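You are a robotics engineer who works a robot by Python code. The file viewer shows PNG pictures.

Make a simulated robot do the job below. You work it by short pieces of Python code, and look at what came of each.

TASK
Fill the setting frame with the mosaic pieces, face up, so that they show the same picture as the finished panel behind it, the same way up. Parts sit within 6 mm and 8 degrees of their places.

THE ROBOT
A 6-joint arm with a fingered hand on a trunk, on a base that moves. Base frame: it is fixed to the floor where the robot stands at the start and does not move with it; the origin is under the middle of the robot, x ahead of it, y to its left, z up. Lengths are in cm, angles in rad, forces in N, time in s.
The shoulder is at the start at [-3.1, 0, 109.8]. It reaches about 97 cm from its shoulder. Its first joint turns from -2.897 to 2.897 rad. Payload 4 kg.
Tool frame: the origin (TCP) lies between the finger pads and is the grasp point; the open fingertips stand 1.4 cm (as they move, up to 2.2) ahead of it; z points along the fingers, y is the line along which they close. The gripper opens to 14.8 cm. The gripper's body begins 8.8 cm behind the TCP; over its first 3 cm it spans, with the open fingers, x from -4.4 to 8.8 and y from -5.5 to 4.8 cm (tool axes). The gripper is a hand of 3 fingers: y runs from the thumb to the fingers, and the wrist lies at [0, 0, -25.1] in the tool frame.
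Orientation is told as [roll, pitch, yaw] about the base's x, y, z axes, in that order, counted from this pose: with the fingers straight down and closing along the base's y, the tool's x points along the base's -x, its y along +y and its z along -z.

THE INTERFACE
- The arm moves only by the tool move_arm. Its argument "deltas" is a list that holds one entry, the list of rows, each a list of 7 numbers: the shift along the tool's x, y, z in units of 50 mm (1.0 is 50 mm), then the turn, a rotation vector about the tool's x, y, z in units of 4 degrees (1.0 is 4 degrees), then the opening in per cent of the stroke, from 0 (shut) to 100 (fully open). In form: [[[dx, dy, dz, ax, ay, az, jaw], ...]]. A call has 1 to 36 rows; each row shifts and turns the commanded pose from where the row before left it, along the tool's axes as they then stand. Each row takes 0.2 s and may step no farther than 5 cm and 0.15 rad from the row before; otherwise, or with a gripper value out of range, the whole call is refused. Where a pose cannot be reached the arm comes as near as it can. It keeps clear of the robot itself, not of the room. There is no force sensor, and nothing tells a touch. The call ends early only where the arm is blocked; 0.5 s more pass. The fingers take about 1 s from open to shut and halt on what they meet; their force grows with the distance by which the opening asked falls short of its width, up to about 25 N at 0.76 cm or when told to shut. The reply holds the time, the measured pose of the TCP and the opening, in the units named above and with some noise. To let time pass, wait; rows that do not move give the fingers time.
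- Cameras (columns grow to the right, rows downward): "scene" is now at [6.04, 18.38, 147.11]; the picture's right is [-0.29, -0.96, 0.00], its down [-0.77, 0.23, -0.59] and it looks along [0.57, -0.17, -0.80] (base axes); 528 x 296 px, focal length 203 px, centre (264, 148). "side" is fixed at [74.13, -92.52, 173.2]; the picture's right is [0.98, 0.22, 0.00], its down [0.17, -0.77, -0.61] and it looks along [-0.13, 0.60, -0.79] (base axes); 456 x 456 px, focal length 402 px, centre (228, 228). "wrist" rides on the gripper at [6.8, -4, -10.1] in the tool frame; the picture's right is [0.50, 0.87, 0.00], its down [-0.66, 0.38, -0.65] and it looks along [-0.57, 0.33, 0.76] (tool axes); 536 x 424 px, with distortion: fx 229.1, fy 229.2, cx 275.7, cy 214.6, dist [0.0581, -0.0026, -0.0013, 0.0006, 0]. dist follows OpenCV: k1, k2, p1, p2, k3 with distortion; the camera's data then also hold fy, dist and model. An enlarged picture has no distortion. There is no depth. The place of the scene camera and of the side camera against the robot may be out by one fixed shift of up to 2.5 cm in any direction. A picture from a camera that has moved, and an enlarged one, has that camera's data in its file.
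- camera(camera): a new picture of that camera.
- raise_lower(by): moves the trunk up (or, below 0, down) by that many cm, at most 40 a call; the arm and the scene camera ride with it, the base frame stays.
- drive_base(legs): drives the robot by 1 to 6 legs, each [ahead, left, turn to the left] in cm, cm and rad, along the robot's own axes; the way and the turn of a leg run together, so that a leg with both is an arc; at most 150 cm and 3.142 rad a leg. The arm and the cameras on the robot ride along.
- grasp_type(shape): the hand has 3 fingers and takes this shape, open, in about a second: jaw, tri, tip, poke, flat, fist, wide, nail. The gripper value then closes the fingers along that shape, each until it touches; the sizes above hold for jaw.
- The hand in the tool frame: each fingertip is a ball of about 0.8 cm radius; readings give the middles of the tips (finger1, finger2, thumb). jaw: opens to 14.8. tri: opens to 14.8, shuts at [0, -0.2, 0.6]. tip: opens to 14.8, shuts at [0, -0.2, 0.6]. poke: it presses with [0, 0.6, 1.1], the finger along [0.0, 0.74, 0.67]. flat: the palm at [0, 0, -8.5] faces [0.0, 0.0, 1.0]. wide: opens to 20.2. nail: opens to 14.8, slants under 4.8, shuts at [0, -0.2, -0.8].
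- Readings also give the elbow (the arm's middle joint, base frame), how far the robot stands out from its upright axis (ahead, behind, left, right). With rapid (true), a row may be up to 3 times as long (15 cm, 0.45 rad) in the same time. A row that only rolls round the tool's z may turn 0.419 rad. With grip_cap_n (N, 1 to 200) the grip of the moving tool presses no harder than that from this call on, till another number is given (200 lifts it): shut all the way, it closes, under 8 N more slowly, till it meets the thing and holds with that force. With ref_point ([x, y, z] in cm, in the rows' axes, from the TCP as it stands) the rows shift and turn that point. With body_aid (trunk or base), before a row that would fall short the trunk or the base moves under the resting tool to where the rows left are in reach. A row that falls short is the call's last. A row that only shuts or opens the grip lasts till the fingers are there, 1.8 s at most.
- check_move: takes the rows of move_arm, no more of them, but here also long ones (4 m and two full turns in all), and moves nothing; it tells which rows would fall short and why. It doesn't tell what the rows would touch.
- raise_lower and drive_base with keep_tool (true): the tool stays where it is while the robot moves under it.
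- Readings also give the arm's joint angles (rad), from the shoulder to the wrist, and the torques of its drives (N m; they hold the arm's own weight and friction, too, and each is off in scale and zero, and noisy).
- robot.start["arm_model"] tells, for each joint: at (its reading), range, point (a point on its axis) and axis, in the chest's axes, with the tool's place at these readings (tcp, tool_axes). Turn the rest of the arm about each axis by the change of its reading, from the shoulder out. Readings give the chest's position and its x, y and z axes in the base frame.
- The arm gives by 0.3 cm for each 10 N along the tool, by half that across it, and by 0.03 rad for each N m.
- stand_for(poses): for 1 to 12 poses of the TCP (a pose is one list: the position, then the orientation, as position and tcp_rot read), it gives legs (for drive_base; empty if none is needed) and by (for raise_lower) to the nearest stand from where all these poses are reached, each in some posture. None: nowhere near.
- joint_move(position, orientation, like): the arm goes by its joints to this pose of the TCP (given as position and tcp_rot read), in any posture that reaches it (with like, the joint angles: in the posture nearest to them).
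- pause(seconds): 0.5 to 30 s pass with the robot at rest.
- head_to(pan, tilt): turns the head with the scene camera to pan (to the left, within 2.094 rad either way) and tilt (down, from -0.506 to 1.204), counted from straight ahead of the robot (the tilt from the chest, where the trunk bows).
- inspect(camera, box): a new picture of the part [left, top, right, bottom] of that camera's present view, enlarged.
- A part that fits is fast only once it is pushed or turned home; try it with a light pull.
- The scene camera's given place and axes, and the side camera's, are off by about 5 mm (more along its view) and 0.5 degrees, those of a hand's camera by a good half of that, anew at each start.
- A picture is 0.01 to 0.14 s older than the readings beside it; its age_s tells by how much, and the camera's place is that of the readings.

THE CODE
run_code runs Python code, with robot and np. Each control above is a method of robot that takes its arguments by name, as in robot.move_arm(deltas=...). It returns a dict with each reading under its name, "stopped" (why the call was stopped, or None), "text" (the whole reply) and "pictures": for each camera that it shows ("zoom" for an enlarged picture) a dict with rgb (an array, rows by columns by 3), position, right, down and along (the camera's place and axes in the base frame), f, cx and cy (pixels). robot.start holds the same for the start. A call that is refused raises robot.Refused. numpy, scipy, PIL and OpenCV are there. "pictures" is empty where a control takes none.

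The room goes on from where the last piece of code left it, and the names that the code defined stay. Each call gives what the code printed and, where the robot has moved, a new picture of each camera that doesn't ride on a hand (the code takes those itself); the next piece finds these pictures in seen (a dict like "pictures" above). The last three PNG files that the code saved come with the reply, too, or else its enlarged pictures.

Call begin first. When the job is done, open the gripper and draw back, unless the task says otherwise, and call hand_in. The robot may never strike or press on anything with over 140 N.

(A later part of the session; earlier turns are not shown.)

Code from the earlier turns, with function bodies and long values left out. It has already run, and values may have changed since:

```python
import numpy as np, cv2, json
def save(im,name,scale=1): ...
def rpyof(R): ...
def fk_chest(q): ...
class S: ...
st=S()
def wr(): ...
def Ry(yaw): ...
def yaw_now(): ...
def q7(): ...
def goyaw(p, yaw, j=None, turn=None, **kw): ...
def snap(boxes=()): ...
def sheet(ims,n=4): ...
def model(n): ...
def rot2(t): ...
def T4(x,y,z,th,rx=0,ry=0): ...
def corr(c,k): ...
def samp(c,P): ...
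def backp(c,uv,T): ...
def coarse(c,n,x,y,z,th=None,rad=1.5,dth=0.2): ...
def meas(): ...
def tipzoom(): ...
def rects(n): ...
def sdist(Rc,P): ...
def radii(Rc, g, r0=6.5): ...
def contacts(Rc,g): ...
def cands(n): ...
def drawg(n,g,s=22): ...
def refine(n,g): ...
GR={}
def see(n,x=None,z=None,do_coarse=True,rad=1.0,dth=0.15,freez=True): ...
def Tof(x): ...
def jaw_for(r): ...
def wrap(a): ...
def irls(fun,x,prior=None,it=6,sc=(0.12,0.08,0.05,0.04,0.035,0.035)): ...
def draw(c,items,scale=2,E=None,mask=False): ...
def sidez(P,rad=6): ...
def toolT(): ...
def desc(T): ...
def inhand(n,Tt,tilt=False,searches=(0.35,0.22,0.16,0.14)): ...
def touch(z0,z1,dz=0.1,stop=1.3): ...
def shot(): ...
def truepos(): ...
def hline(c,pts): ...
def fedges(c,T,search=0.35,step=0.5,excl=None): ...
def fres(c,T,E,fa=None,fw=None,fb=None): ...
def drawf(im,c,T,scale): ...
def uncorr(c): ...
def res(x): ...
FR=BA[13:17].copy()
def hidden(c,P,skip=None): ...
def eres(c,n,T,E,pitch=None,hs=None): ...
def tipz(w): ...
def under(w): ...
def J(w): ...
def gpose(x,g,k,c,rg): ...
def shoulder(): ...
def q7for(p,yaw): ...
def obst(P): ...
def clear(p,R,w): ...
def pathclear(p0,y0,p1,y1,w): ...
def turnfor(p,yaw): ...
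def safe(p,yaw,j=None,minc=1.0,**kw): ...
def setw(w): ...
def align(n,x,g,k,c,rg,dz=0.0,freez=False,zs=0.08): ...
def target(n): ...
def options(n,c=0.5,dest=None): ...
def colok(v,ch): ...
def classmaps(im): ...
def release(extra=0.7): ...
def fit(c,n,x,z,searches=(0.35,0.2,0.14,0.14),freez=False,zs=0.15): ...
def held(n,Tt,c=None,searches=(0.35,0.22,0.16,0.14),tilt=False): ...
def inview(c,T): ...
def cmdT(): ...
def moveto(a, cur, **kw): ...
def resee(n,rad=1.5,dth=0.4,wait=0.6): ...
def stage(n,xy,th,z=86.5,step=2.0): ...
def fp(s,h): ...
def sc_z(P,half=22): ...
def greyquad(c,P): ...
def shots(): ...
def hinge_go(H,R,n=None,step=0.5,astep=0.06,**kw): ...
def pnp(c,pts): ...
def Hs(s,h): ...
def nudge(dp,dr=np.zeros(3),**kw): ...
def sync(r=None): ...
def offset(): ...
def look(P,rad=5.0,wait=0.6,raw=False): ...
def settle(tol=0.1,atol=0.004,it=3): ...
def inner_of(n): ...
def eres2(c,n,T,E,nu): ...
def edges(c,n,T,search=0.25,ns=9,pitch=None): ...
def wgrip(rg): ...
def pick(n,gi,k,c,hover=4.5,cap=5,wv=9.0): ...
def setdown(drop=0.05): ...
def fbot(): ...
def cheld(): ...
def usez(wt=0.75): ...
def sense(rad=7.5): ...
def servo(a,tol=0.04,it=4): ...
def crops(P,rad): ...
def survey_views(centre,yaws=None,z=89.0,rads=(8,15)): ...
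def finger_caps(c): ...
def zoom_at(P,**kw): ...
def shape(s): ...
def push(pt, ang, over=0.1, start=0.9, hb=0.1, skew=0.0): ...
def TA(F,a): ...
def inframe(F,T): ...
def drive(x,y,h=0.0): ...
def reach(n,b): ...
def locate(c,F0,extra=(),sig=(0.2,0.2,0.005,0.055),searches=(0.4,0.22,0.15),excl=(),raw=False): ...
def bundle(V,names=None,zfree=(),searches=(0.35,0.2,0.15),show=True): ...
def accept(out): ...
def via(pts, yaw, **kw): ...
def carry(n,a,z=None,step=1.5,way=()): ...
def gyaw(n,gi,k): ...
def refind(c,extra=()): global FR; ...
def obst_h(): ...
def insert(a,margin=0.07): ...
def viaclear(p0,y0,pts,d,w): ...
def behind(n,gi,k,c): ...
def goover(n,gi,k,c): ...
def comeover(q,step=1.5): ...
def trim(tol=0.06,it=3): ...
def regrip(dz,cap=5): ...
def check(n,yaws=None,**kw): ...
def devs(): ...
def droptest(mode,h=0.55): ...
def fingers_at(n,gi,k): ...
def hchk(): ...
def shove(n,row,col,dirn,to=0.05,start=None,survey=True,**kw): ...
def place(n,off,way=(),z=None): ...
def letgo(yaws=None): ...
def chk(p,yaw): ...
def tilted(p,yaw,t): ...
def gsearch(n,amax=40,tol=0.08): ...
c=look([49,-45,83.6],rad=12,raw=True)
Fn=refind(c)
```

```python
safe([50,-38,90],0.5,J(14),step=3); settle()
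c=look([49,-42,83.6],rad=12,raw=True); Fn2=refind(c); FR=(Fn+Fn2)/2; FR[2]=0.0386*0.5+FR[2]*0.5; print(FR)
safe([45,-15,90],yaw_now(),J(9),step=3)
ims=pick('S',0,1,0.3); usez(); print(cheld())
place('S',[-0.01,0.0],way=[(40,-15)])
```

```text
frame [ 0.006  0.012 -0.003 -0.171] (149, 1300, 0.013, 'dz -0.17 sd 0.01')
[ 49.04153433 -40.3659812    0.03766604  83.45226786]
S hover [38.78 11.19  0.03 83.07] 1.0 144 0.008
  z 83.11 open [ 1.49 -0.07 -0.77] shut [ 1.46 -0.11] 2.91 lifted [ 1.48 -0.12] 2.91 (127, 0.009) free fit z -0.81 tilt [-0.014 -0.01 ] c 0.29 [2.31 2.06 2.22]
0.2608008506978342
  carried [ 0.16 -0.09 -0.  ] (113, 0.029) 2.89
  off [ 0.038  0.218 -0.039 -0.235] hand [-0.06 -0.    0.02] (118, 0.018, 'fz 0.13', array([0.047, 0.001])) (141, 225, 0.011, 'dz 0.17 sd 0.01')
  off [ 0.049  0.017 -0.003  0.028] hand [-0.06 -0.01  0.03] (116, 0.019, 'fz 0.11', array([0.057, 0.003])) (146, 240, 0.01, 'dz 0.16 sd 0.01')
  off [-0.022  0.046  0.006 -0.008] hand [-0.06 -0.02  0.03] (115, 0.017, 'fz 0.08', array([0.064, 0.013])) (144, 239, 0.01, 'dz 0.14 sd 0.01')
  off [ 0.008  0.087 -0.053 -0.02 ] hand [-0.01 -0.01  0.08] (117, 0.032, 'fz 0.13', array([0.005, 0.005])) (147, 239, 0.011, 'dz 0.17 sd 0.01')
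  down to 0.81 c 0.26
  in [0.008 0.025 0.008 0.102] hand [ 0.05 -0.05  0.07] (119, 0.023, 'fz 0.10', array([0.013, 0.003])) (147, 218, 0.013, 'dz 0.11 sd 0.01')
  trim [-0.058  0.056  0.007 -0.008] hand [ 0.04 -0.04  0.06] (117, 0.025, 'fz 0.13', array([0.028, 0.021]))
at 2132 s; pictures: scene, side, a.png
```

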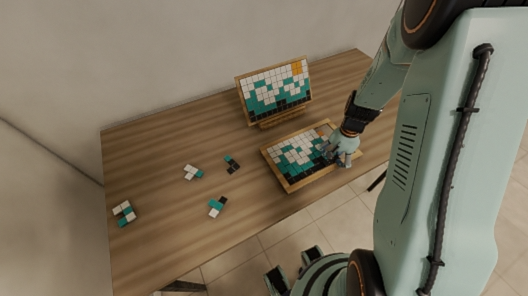

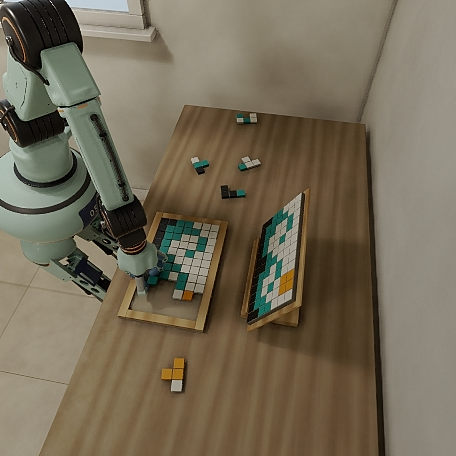

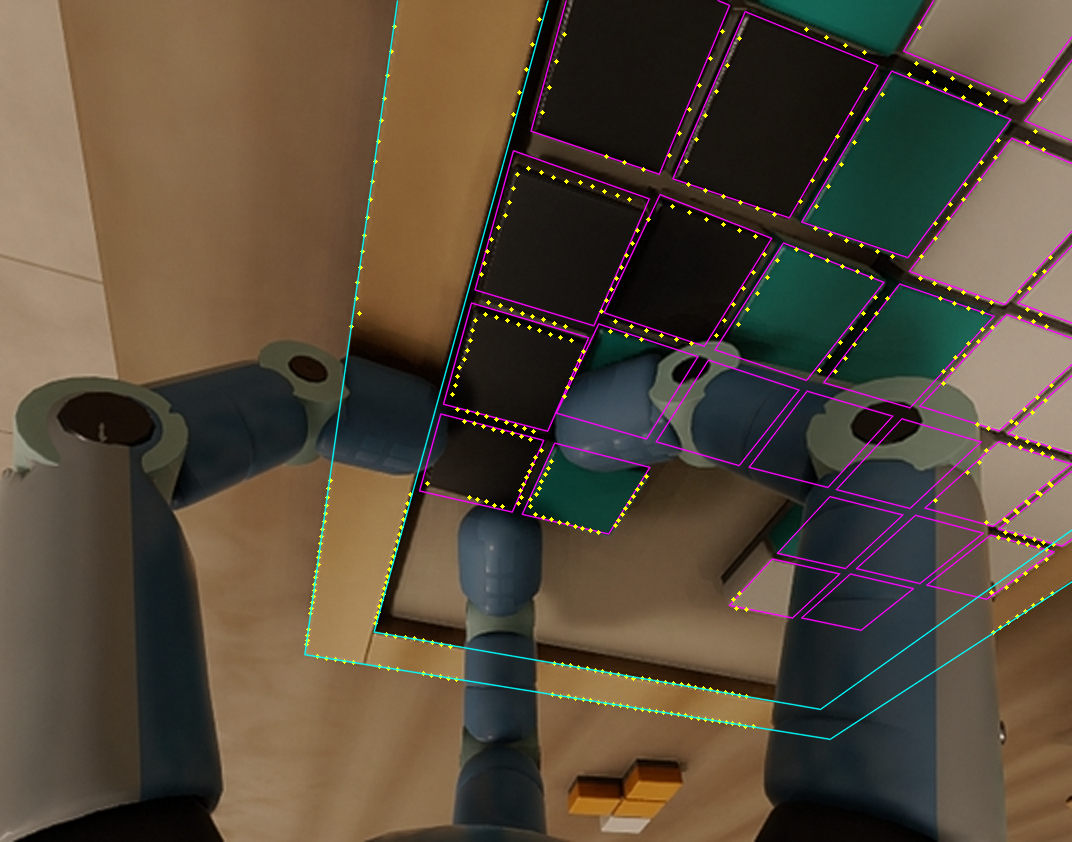

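```python
FR[3]=83.58
c=look((cmdT()@st.Tt)[:3,3]+[0,1,0],rad=4.5)
im=np.clip((c['rgb']/255.)**0.55*255,0,255).astype(np.uint8); save(im,'a.png',2.2); print(st.r['fingertips'],st.r['width'])
```

```text
[[1.9, 1.16, -0.83], [-1.8, 1.02, -0.82], [-0.05, -2.14, -0.83]] 2.74
at 2133 s; pictures: scene, side, a.png
```

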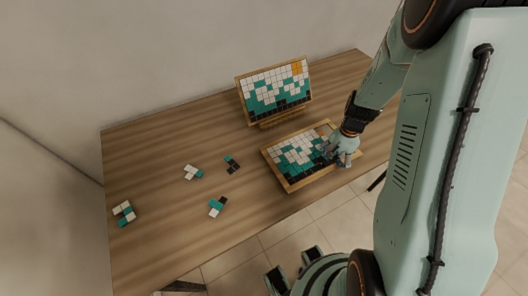

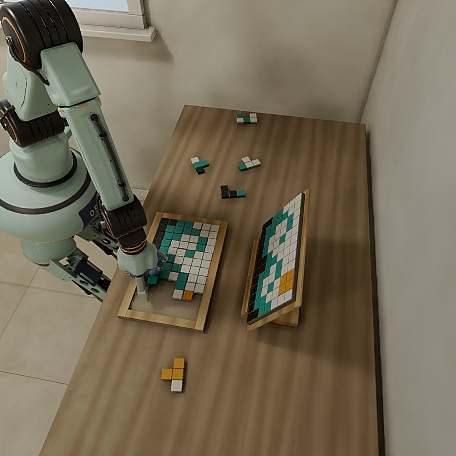

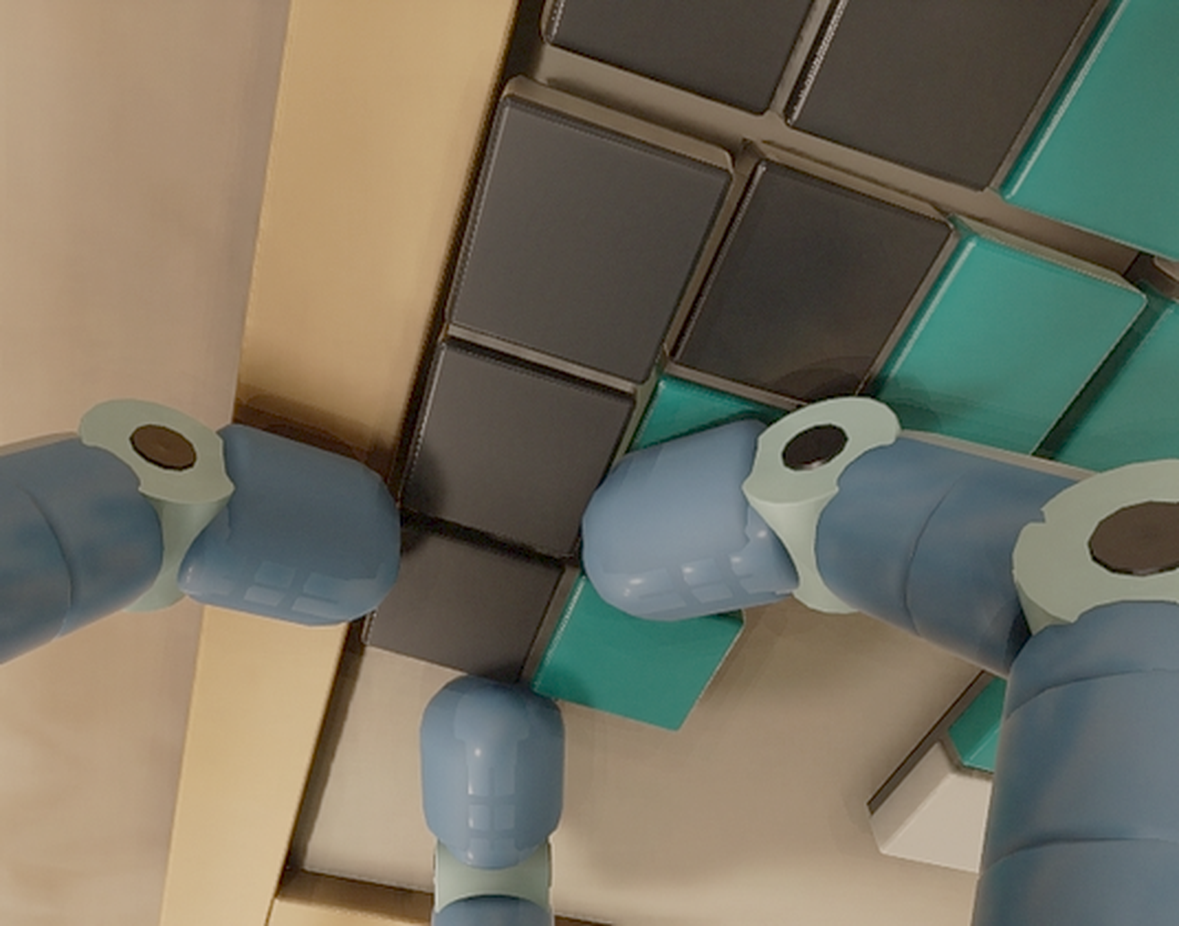

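```python
st.cur=sense(); print((st.cur-st.a2).round(3),st.info); out=letgo(); save(st.rim,'a.png',1.5)
```

```text
[-0.097  0.104  0.025 -0.009] (119, 0.025, 'fz 0.09', array([0.038, 0.018]))
  after opening: shift [ 0.11 -0.19] 0.001 127 0.013 frame [ 0.   -0.01 -0.   -0.01] tool y [ 0.98 -0.21]
   T dev [-0.02  0.04] -0.014 moved [ 0.03 -0.06] cell heights [ 0. -0.  0.  0.] sd [0.02 0.02 0.  ] 174
   S dev [ 0.01 -0.1 ] 0.02 moved [ 0.12 -0.2 ] cell heights [-0.04 -0.01 -0.01 -0.01] sd [0.01 0.01 0.01] 380
   T dev [-0.02  0.04] -0.014 moved [ 0.03 -0.06] cell heights [ 0. -0.  0.  0.] sd [0.02 0.02 0.  ] 174
   S dev [ 0.01 -0.1 ] 0.02 moved [ 0. -0.] cell heights [-0.04 -0.02 -0.01 -0.01] sd [0.01 0.01 0.01] 381
{'T': (-0.02, 0.04, -0.01), 'J': (-0.02, 0.08, -0.02), 'F': (-0.12, 0.1, 0.01), 'E': (-0.01, 0.2, 0.02), 'I': (0.07, 0.05, -0.0), 'G': (0.11, 0.11, 0.02), 'H': (0.04, 0.02, 0.02), 'B': (0.08, -0.03, 0.03), 'Q': (0.03, 0.08, 0.01), 'M': (0.08, 0.11, 0.02), 'D': (0.04, 0.14, 0.0), 'C': (0.04, -0.02, -0.0), 'O': (-0.06, -0.01, 0.01), 'N': (0.02, 0.11, -0.01), 'S': (0.01, -0.1, 0.02)}
at 2146 s; pictures: scene, side, a.png
```

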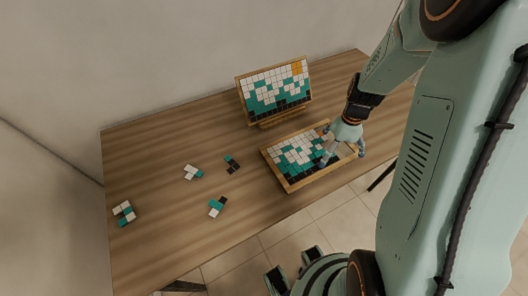

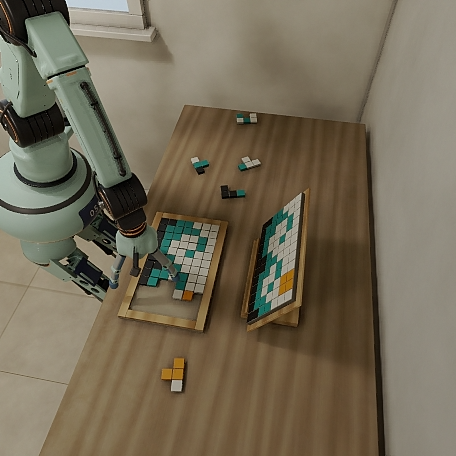

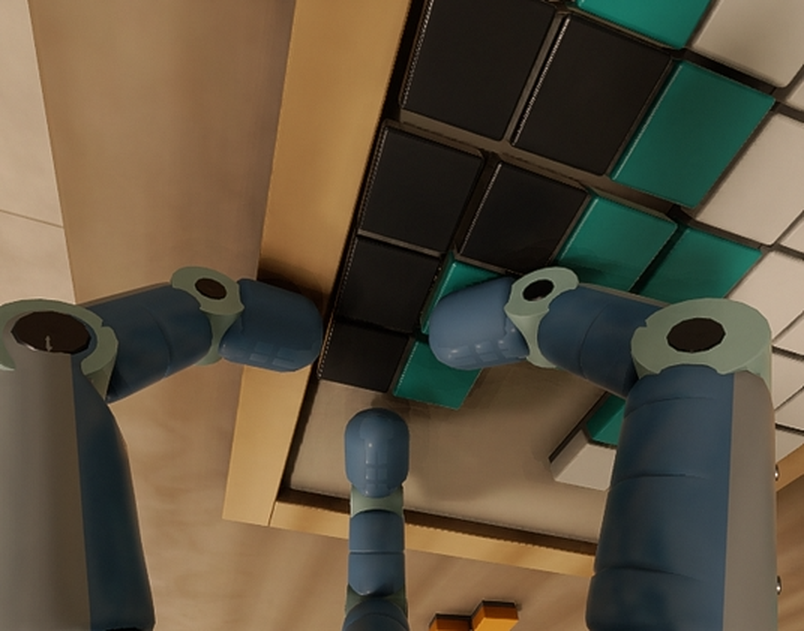

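```python
shove('C',4.05,7,'+y',0.12,survey=False)
shove('S',5.7,8,'+y',0.15,survey=False)
shove('O',2.15,9,'+y',0.1,survey=False)
shove('N',0.8,9,'+y',0.15,survey=False); shape('nail')
V=survey_views(np.array([0,-5.0])); st.V=V; out=bundle(V,zfree='CSON'); accept(out); devs()
```

```text
push: thumb 0.05 -> [-0.04, 0.05, 0.59] dq [ 0.   0.2 -0.3] (137, 610, 0.015, 'dz -0.00 sd 0.01')
  push: thumb 0.05 -> [-0.04, 0.05, 0.59] dq [0.2 0.1 0. ] (190, 721, 0.016, 'dz 0.13 sd 0.00')
  push: thumb 0.05 -> [-0.04, 0.05, 0.59] dq [-0.2 -0.1  0.3] (124, 270, 0.012, 'dz 0.05 sd 0.01')
  push: thumb 0.05 -> [-0.04, 0.05, 0.59] dq [ 0.1  0.8 -0.3] (110, 111, 0.012, 'dz 0.05 sd 0.01')
   C dev [0.03 0.16] 0.018 moved [-0.01  0.04] cell heights [-0.   -0.01  0.01  0.  ] sd [0.01 0.01 0.01] 321
   O dev [-0.01  0.01] 0.011 moved [ 0.05 -0.09] cell heights [ 0.   -0.   -0.02 -0.04] sd [0.01 0.01 0.01] 384
   N dev [0.06 0.2 ] -0.009 moved [0.04 0.05] cell heights [-0.04 -0.01 -0.02  0.01] sd [0.01 0.01 0.01] 366
   S dev [0.01 0.17] 0.02 moved [-0.01  0.02] cell heights [-0.02 -0.01 -0.02 -0.02] sd [0.01 0.01 0.01] 367
{'T': (-0.02, 0.04, -0.01), 'J': (0.01, 0.09, -0.01), 'F': (-0.12, 0.1, 0.01), 'E': (0.0, 0.16, 0.01), 'I': (0.11, 0.09, 0.0), 'G': (0.13, 0.11, 0.02), 'H': (0.07, 0.02, 0.02), 'B': (0.09, -0.07, 0.03), 'Q': (0.05, 0.1, 0.01), 'M': (0.09, 0.09, 0.03), 'D': (0.06, 0.14, 0.0), 'C': (0.03, 0.16, 0.02), 'O': (-0.01, 0.01, 0.01), 'N': (0.06, 0.2, -0.01), 'S': (0.01, 0.17, 0.02)}
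at 2209 s; pictures: scene, side, 2990_zoom.png, 2994_zoom.png, 2995_zoom.png
```

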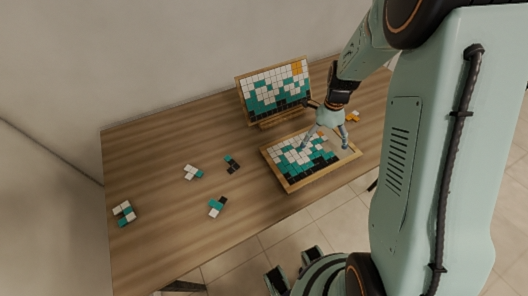

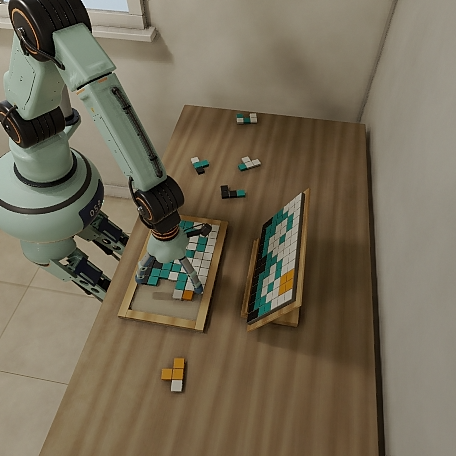

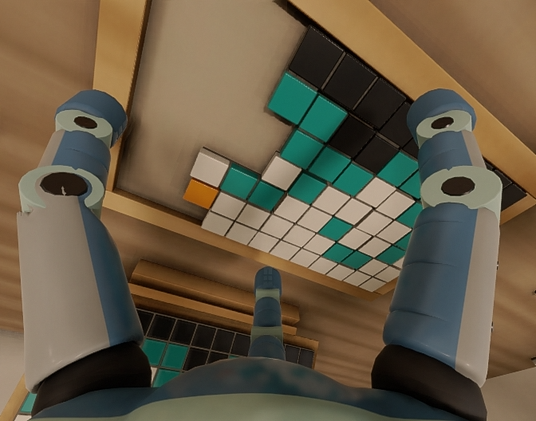

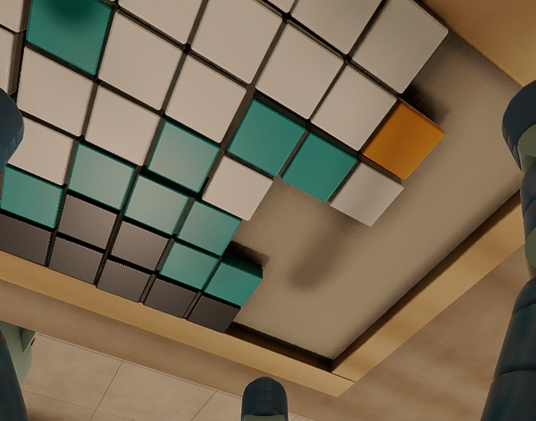

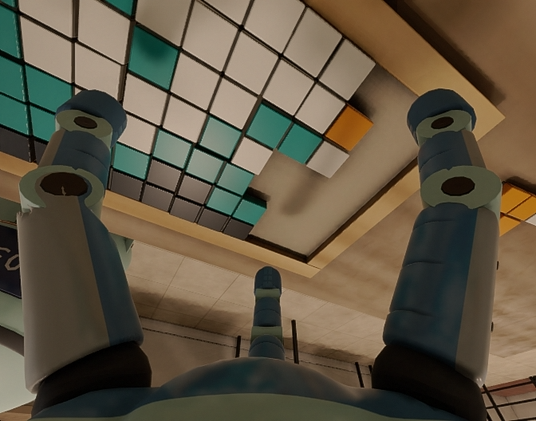

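```python
safe([50,-15,92],yaw_now(),J(9),step=3)
ims=pick('P',0,0,0.27); usez(); print(cheld()); save(st.c['rgb'],'b.png',1); droptest(('open',0.7),h=0.75)
```

```text
at [55.11, 22.77, 86.12] [0.004, -0.004, -2.883] err [-0.25 -0.08 -0.61] [-0.005  0.003 -0.001] w 9.04
P hover [54.94 24.24 -1.31 82.97] 0.93 168 0.005
  z 82.83 open [ 0.03 -1.53 -0.78] shut [ 0.02 -1.65] 2.96 lifted [ 0.18 -1.59] 2.79 (135, 0.008) free fit z -0.75 tilt [-0.116 -0.006] c 0.34 [1.97 1.93 2.26]
0.3553678441124397
('open', 0.7) shift [-0.15 -0.19] turn -0.011 (127, 0.024) freez [-0.24 -0.15  0.88]
at 2233 s; pictures: scene, side, b.png
```

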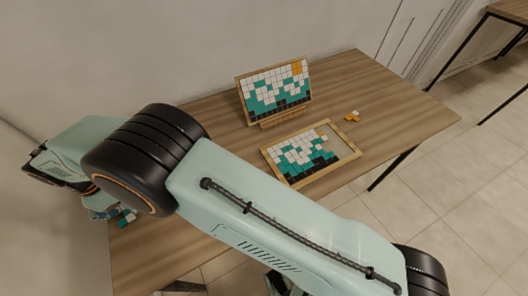

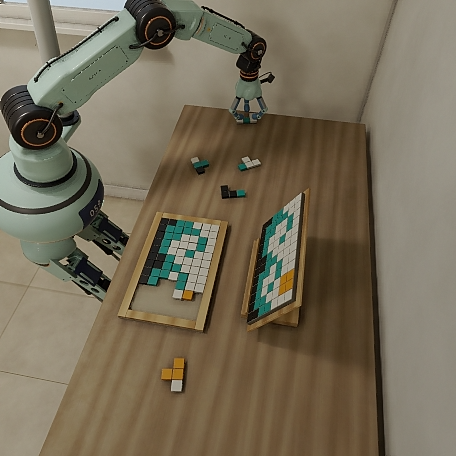

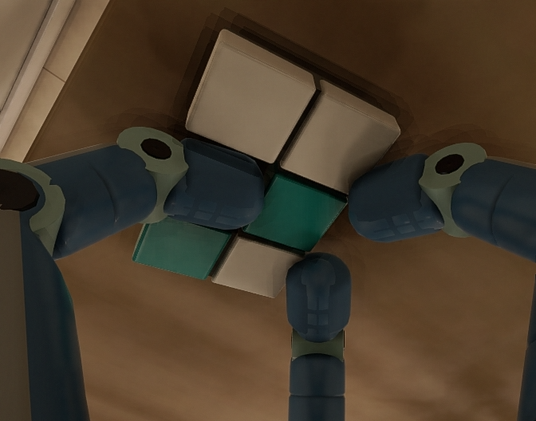

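```python
GR['P']=[(np.array([1.52,0,np.pi]),2.3)]
for n in 'KLR': GR[n]=[(GR[n][0][0],2.42)]
ims=pick('P',0,0,0.2); usez(); print(cheld()); save(st.c['rgb'],'b.png',1)
robot.pause(seconds=3); Tz,Twz=held('P',st.Tt,tilt=True); print(st.info,Tz[:3,3].round(2),desc(Twz)[4:])
```

```text
P hover [54.78 24.34 -1.29 83.11] 0.93 174 0.006
  z 83.04 open [ 0.02 -1.53 -0.85] shut [ 0.02 -1.59] 2.88 lifted [ 0.   -1.62] 2.97 (140, 0.008) free fit z -0.83 tilt [-0.003 -0.003] c 0.25 [2.07 2.14 2.43]
0.2664609835516475
(139, 0.009) [-0.01 -1.61 -0.82] [-0.004  0.009]
at 2251 s; pictures: scene, side, b.png
```

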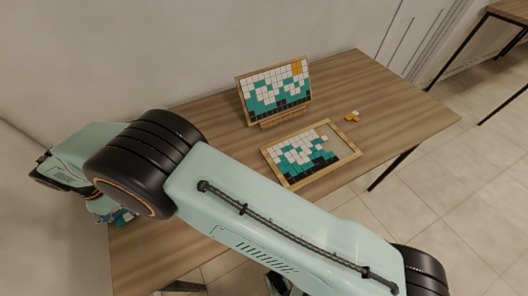

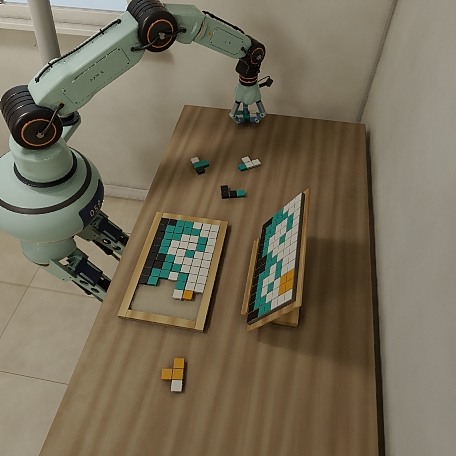

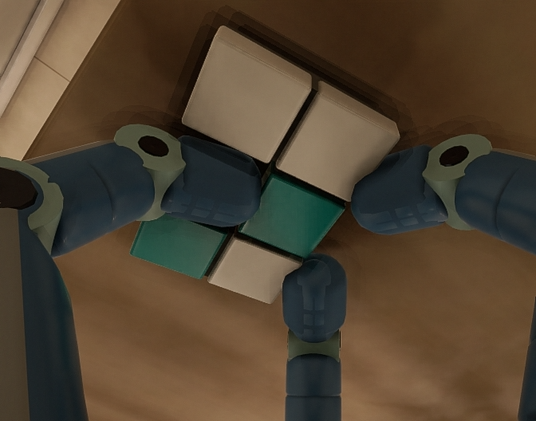

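```python
z=st.p[2]+0.5; via([[52,10,z],[50,-10,z]],yaw_now(),step=1.3); hchk()
place('P',[0.02,0.02],way=[(48,-24)]); print(st.r['width'])
```

```text
hold [0.02 0.01 0.  ] (139, 0.015) 2.93
  carried [ 0.   -0.02  0.  ] (139, 0.015) 2.94
  off [-0.223  0.202 -0.012 -0.184] hand [ 0.02 -0.03  0.01] (143, 0.014, 'fz -0.02', array([-0.039,  0.014])) (127, 213, 0.009, 'dz 0.09 sd 0.01')
  off [ 0.154  0.028  0.001 -0.064] hand [0.04 0.02 0.01] (136, 0.018, 'fz 0.00', array([-0.048,  0.029])) (116, 209, 0.008, 'dz -0.00 sd 0.01')
  off [ 0.006  0.001 -0.     0.021] hand [0.06 0.02 0.01] (133, 0.018, 'fz 0.01', array([-0.045,  0.027])) (123, 207, 0.008, 'dz 0.07 sd 0.01')
  down to 0.81 c 0.26
  in [ 0.027  0.02  -0.001  0.03 ] hand [0.08 0.02 0.01] (132, 0.02, 'fz 0.06', array([-0.03 ,  0.024])) (111, 209, 0.009, 'dz 0.09 sd 0.01')
2.83
at 2274 s; pictures: scene, side, a.png
```

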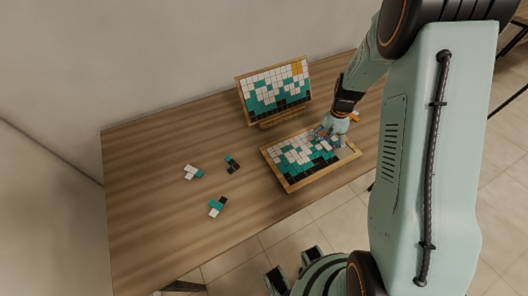

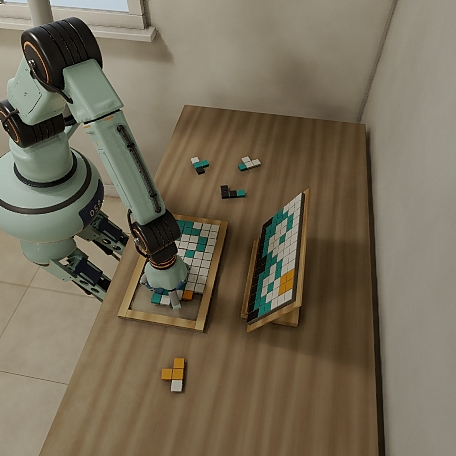

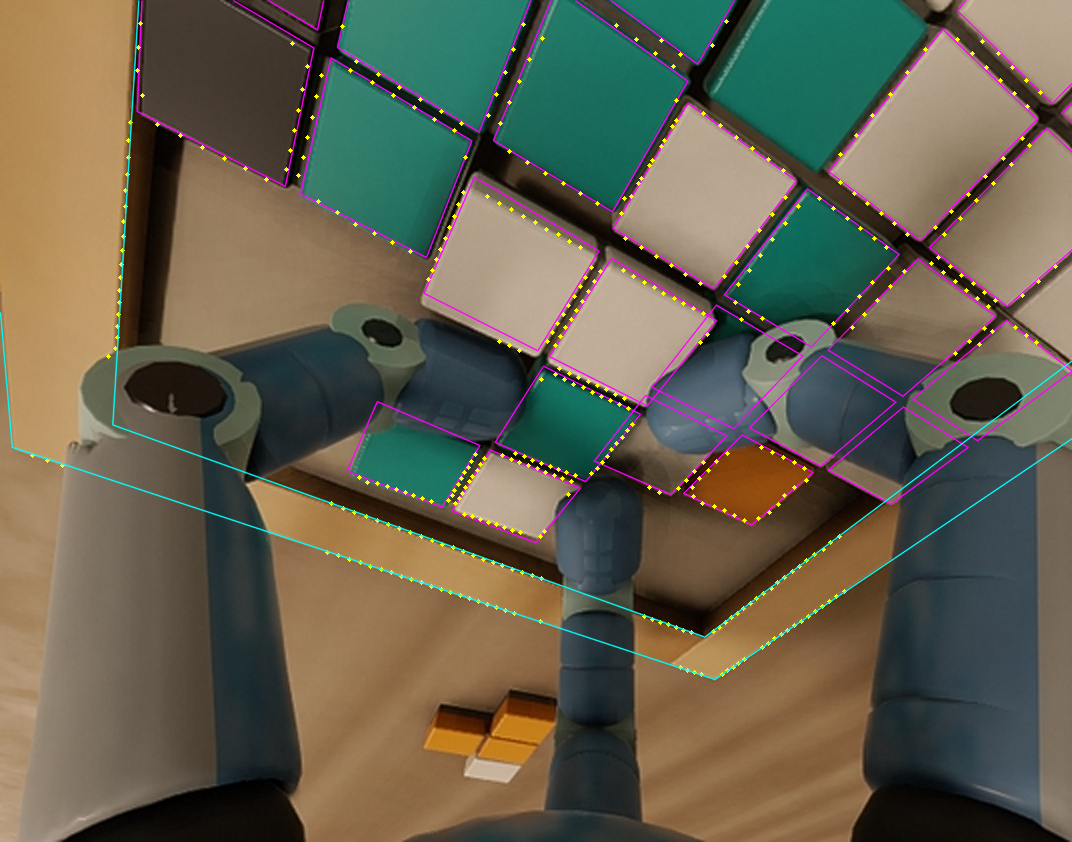

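```python
out=letgo(); save(st.rim,'a.png',1.5)
```

```text
after opening: shift [0.01 0.  ] 0.023 150 0.007 frame [ 0.01  0.    0.   -0.02] tool y [1.   0.02]
   E dev [0.   0.25] 0.008 moved [0.   0.08] cell heights [0. 0. 0. 0.] sd [0.01 0.01 0.  ] 179
   B dev [0.1  0.01] 0.019 moved [0.01 0.08] cell heights [0. 0. 0. 0. 0.] sd [0.01 0.01 0.  ] 171
   P dev [0.05 0.05] 0.027 moved [0.01 0.01] cell heights [-0.01  0.01 -0.01 -0.04 -0.02] sd [0.01 0.01 0.01] 472
{'T': (0.0, 0.07, -0.01), 'J': (-0.02, 0.12, -0.01), 'F': (-0.12, 0.11, 0.01), 'E': (0.0, 0.25, 0.01), 'I': (0.08, 0.13, -0.0), 'G': (0.12, 0.15, 0.03), 'H': (0.06, 0.04, 0.02), 'B': (0.1, 0.01, 0.02), 'Q': (0.01, 0.13, 0.0), 'M': (0.09, 0.11, 0.03), 'D': (0.04, 0.16, 0.0), 'C': (0.01, 0.19, 0.02), 'O': (-0.05, 0.03, 0.01), 'N': (0.04, 0.21, -0.01), 'S': (0.02, 0.21, 0.01), 'P': (0.05, 0.05, 0.03)}
at 2286 s; pictures: scene, side, a.png
```

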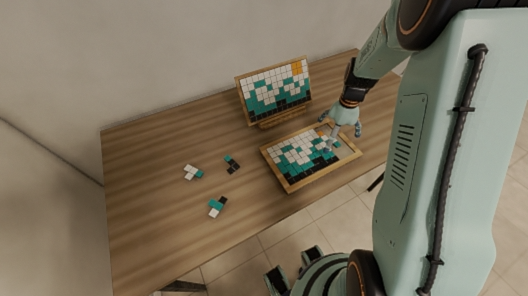

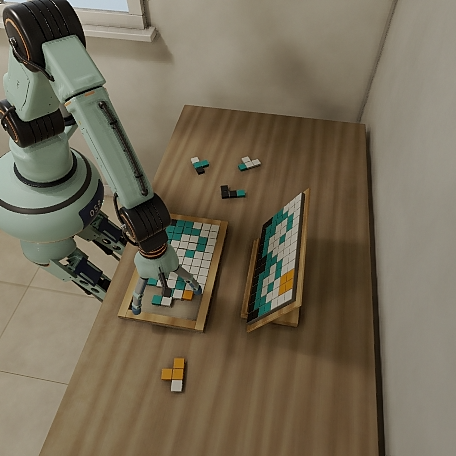

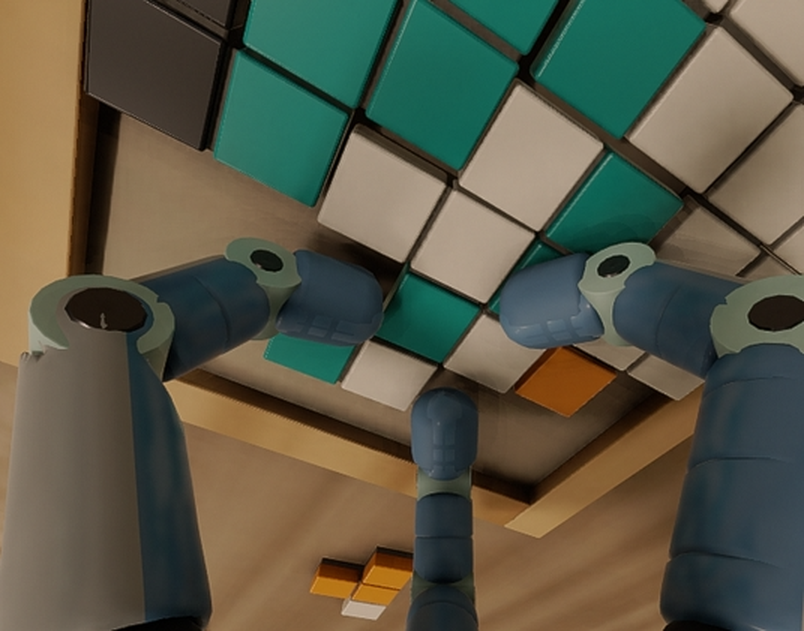

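```python
shove('P',3.8,10,'+y',0.2,start=0.6,hb=0.15)
for k in range(3): print(k,fingers_at('R',0,k),fingers_at('K',0,k),fingers_at('L',0,k))
```

```text
push: thumb -0.03 -> [-0.05, -0.03, 0.6] dq [-0.1 -0.1  0.1] (150, 426, 0.013, 'dz 0.09 sd 0.01')
   E dev [0.   0.16] 0.011 moved [ 0.   -0.08] cell heights [ 0. -0.  0. -0.] sd [0.02 0.02 0.  ] 71
   G dev [0.12 0.09] 0.027 moved [-0.   -0.06] cell heights [ 0. -0. -0. -0.] sd [0.02 0.02 0.  ] 102
   S dev [0.01 0.13] 0.017 moved [-0.01 -0.08] cell heights [0. 0. 0. 0.] sd [0.01 0.01 0.  ] 345
   P dev [0.07 0.04] 0.028 moved [ 0.01 -0.16] cell heights [ 0.    0.01 -0.01 -0.02 -0.02] sd [0.01 0.01 0.01] 480
{'T': (0.0, 0.07, -0.01), 'J': (0.01, 0.08, -0.01), 'F': (-0.12, 0.11, 0.01), 'E': (0.0, 0.16, 0.01), 'I': (0.11, 0.1, 0.0), 'G': (0.12, 0.09, 0.03), 'H': (0.06, 0.01, 0.02), 'B': (0.1, 0.01, 0.02), 'Q': (0.05, 0.1, 0.01), 'M': (0.09, 0.08, 0.03), 'D': (0.05, 0.13, 0.0), 'C': (0.02, 0.14, 0.03), 'O': (-0.04, -0.0, 0.01), 'N': (0.05, 0.19, -0.01), 'S': (0.01, 0.13, 0.02), 'P': (0.07, 0.04, 0.03)}
0 [[0.0, 2.4], [2.1, -1.2], [-2.1, -1.2]] [[2.4, 0.0], [-1.2, -2.1], [-1.2, 2.1]] [[0.0, -2.4], [-2.1, 1.2], [2.1, 1.2]]
1 [[-2.1, -1.2], [0.0, 2.4], [2.1, -1.2]] [[-1.2, 2.1], [2.4, -0.0], [-1.2, -2.1]] [[2.1, 1.2], [-0.0, -2.4], [-2.1, 1.2]]
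2 [[2.1, -1.2], [-2.1, -1.2], [-0.0, 2.4]] [[-1.2, -2.1], [-1.2, 2.1], [2.4, 0.0]] [[-2.1, 1.2], [2.1, 1.2], [0.0, -2.4]]
at 2318 s; pictures: scene, side, 3125_zoom.png, 3129_zoom.png, 3130_zoom.png
```

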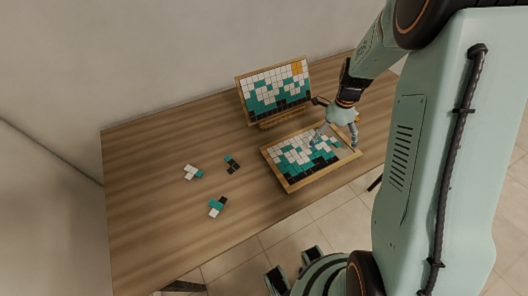

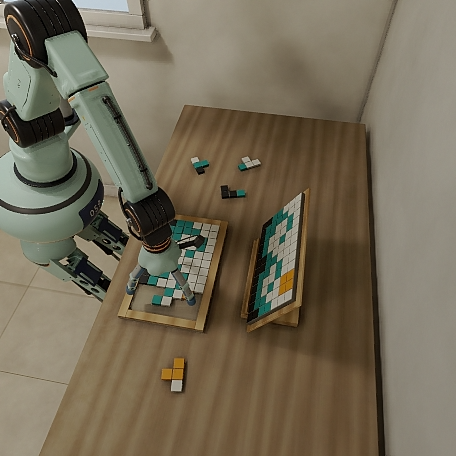

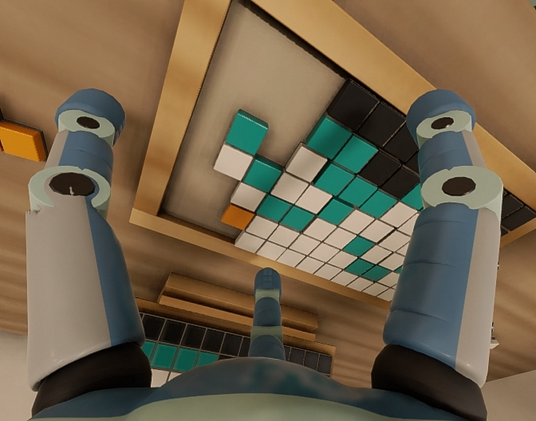

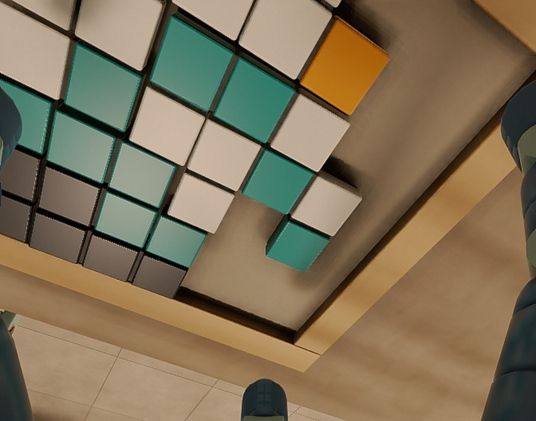

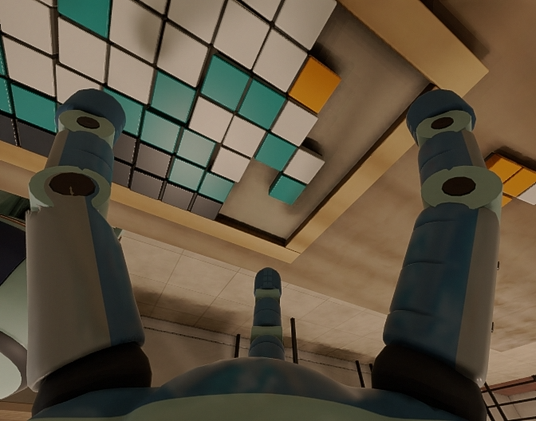

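```python
shove('P',3.8,10,'+y',0.3,start=0.7,hb=0.08); save(st.pim,'a.png',1.5)
```

```text
push: thumb -0.03 -> [-0.05, -0.03, 0.67] dq [-0.   0.5  0. ] (149, 423, 0.013, 'dz 0.09 sd 0.01')
   H dev [0.08 0.09] 0.006 moved [0.03 0.09] cell heights [0. 0. 0. 0.] sd [0.01 0.01 0.  ] 290
   O dev [0.03 0.22] 0.003 moved [0.07 0.22] cell heights [-0. -0. -0. -0.] sd [0.01 0.01 0.  ] 376
   P dev [0.13 0.32] 0.004 moved [0.07 0.02] cell heights [-0.   -0.01 -0.02 -0.02 -0.02] sd [0.01 0.01 0.01] 477
{'T': (0.0, 0.07, -0.01), 'J': (0.01, 0.05, -0.01), 'F': (-0.12, 0.11, 0.01), 'E': (0.01, 0.13, 0.01), 'I': (0.11, 0.07, 0.0), 'G': (0.13, 0.07, 0.03), 'H': (0.08, 0.09, 0.01), 'B': (0.1, 0.01, 0.02), 'Q': (0.05, 0.09, 0.01), 'M': (0.1, 0.07, 0.03), 'D': (0.06, 0.12, 0.0), 'C': (0.02, 0.17, 0.02), 'O': (0.03, 0.22, 0.0), 'N': (0.05, 0.19, -0.01), 'S': (0.01, 0.13, 0.02), 'P': (0.13, 0.32, 0.0)}
at 2346 s; pictures: scene, side, a.png
```

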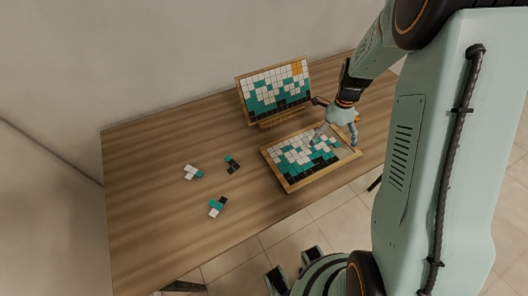

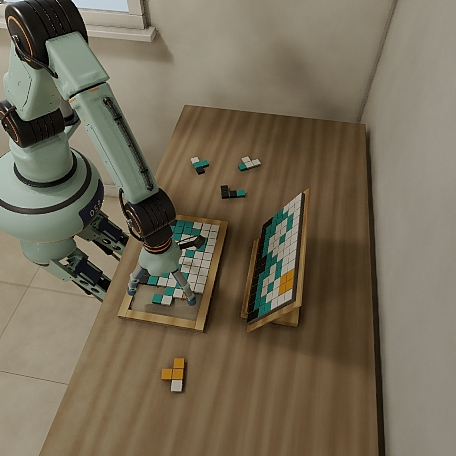

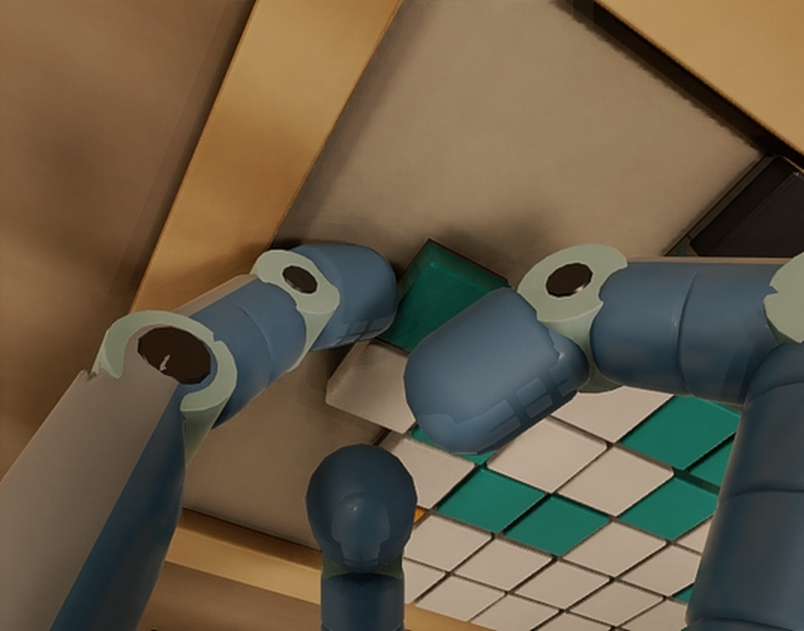

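```python
shove('S',5.7,8,'+y',0.26,start=0.7,hb=0.08)
```

```text
push: thumb 0.03 -> [-0.01, -0.11, 0.61] dq [0.  0.3 0.1] (200, 753, 0.013, 'dz 0.08 sd 0.00')
   T dev [-0.03  0.01] 0.004 moved [-0.03 -0.06] cell heights [-0.  0.  0.  0.] sd [0.02 0.02 0.  ] 112
   F dev [-0.08  0.02] 0.005 moved [ 0.04 -0.1 ] cell heights [-0.  0. -0. -0.] sd [0.01 0.02 0.  ] 176
   M dev [0.12 0.13] 0.018 moved [0.02 0.06] cell heights [-0. -0. -0. -0.] sd [0.01 0.02 0.  ] 313
   S dev [0.05 0.24] 0.012 moved [ 0.04 -0.02] cell heights [-0.02 -0.02 -0.02 -0.02] sd [0.01 0.01 0.01] 354
{'T': (-0.03, 0.01, 0.0), 'J': (0.03, 0.0, -0.01), 'F': (-0.08, 0.02, 0.01), 'E': (0.04, 0.14, 0.01), 'I': (0.13, 0.03, -0.01), 'G': (0.15, 0.08, 0.03), 'H': (0.11, 0.11, 0.0), 'B': (0.12, -0.01, 0.02), 'Q': (0.08, 0.08, 0.01), 'M': (0.12, 0.13, 0.02), 'D': (0.09, 0.12, 0.0), 'C': (0.06, 0.21, 0.02), 'O': (0.06, 0.23, 0.0), 'N': (0.08, 0.18, -0.02), 'S': (0.05, 0.24, 0.01), 'P': (0.16, 0.33, 0.0)}
at 2376 s; pictures: scene, side, 3186_zoom.png, 3190_zoom.png, 3191_zoom.png
```

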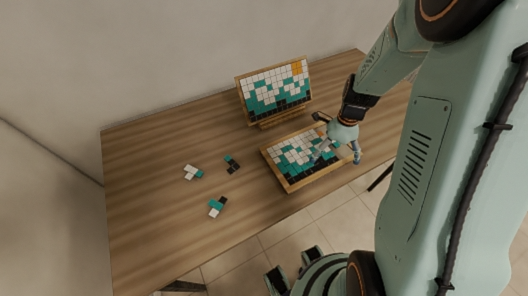

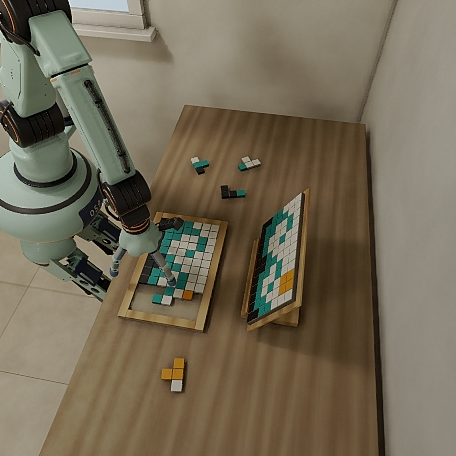

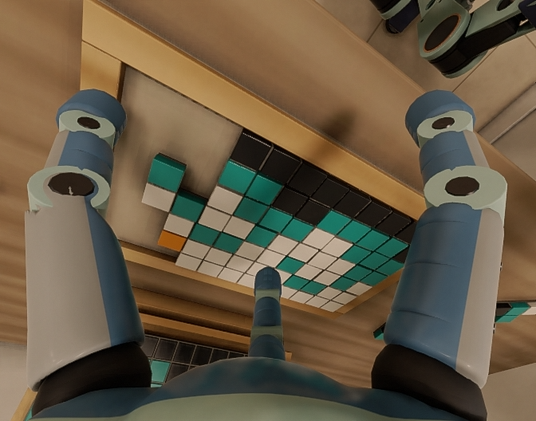

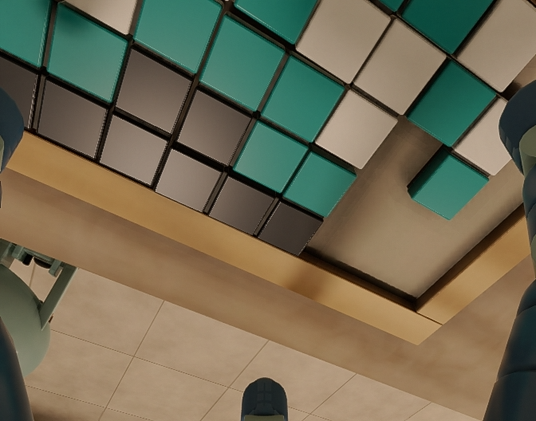

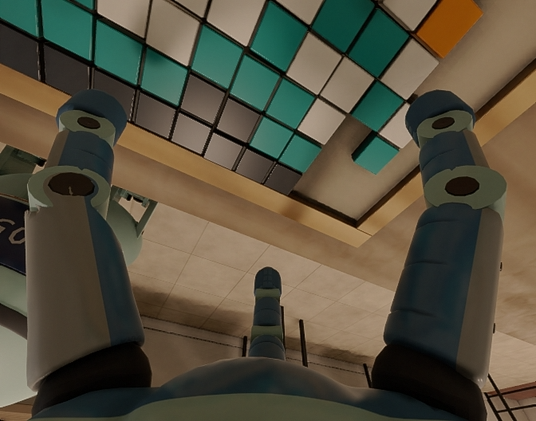

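```python
def pshift(n):
    M=(np.linalg.inv(cmdT()@st.Tt)@cmdT())[:2,:2]; return M
safe([48,-15,90],yaw_now(),J(9),step=3)
ims=pick('R',0,1,0.3); usez(); print(cheld()); print('tool x,y in piece axes',pshift('R').T.round(2).tolist()); droptest(('open',0.7),h=0.75)
ims=pick('R',0,1,0.3); usez(); print(cheld())
```

```text
R hover [44.79 -2.23  2.18 83.11] 0.93 144 0.012
  z 82.99 open [-0.03  0.   -0.75] shut [0.05 0.03] 3.03 lifted [ 0.14 -0.02] 2.92 (116, 0.011) free fit z -0.73 tilt [0.022 0.034] c 0.29 [2.36 2.09 2.2 ]
0.30504207166702546
tool x,y in piece axes [[-0.51, 0.86], [0.86, 0.51]]
('open', 0.7) shift [-0.02  0.05] turn 0.006 (129, 0.013) freez [-0.05  0.06  0.8 ]
R hover [44.67 -2.51  2.17 83.2 ] 0.92 144 0.013
  z 83.18 open [-0.05 -0.01 -0.75] shut [0.03 0.01] 3.14 lifted [0.07 0.04] 3.04 (116, 0.011) free fit z -0.75 tilt [0.033 0.007] c 0.33 [2.52 2.15 2.27]
0.33827230068983083
at 2420 s; pictures: scene, side, 3247_zoom.png, 3250_zoom.png, 3253_zoom.png
```

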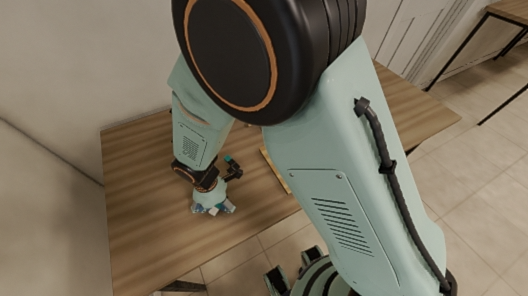

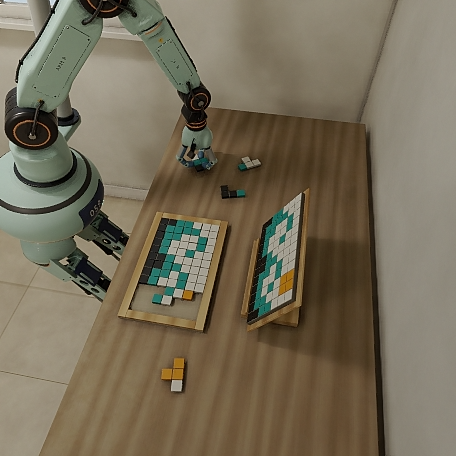

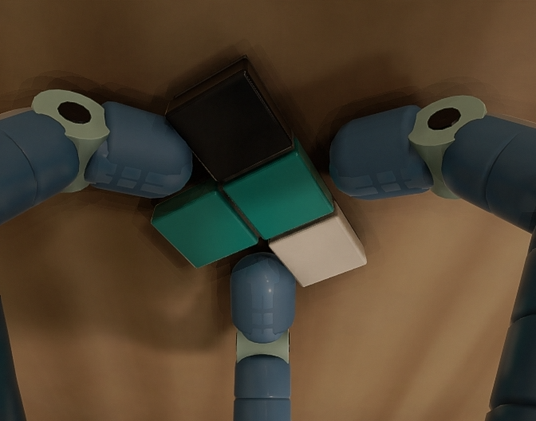

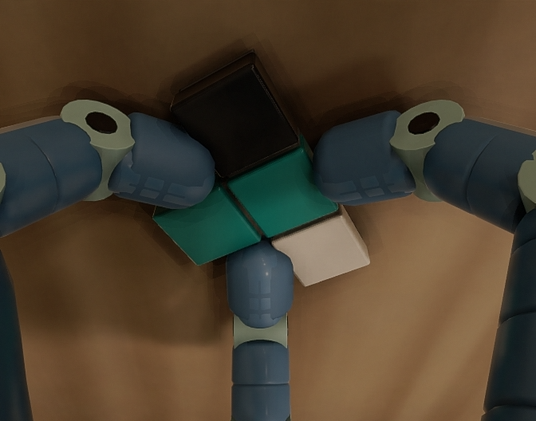

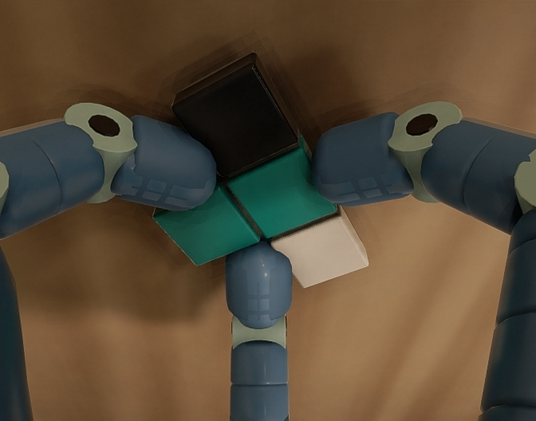

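```python
z=st.p[2]+0.5; via([[44,-15,z]],yaw_now(),step=1.3); hchk()
a=np.r_[target('R')+[0.08,0.28],0,1.25]; carry('R',a); cur=servo(a,tol=0.04,it=6); save(st.im,'a.png',1)
```

```text
hold [ 0.06 -0.06 -0.  ] (110, 0.026) 2.97
  carried [ 0.03  0.01 -0.  ] (107, 0.018) 2.95
  off [-0.119  0.283  0.003 -0.071] hand [ 0.01  0.02 -0.02] (116, 0.026, 'fz 0.09', array([0.013, 0.066])) (163, 300, 0.011, 'dz -0.04 sd 0.01')
  off [ 0.049  0.033 -0.002 -0.024] hand [ 0.01  0.02 -0.01] (116, 0.028, 'fz 0.10', array([0.016, 0.065])) (165, 294, 0.012, 'dz 0.06 sd 0.01')
  off [-0.096 -0.023 -0.003 -0.019] hand [ 0.01  0.02 -0.01] (116, 0.029, 'fz 0.10', array([0.014, 0.067])) (162, 290, 0.012, 'dz 0.05 sd 0.01')
  off [ 0.022 -0.014 -0.02  -0.014] hand [ 0.   -0.01  0.01] (104, 0.019, 'fz 0.10', array([0.016, 0.04 ])) (160, 294, 0.012, 'dz 0.02 sd 0.01')
  off [ 0.016  0.025  0.021 -0.066] hand [ 0.01  0.02 -0.02] (114, 0.027, 'fz 0.09', array([0.017, 0.065])) (163, 294, 0.01, 'dz 0.05 sd 0.01')
  off [ 0.067  0.045 -0.003  0.006] hand [ 0.01  0.08 -0.01] (103, 0.027, 'fz 0.02', array([-0.008,  0.042])) (170, 289, 0.012, 'dz 0.10 sd 0.01')
at 2440 s; pictures: scene, side, a.png
```

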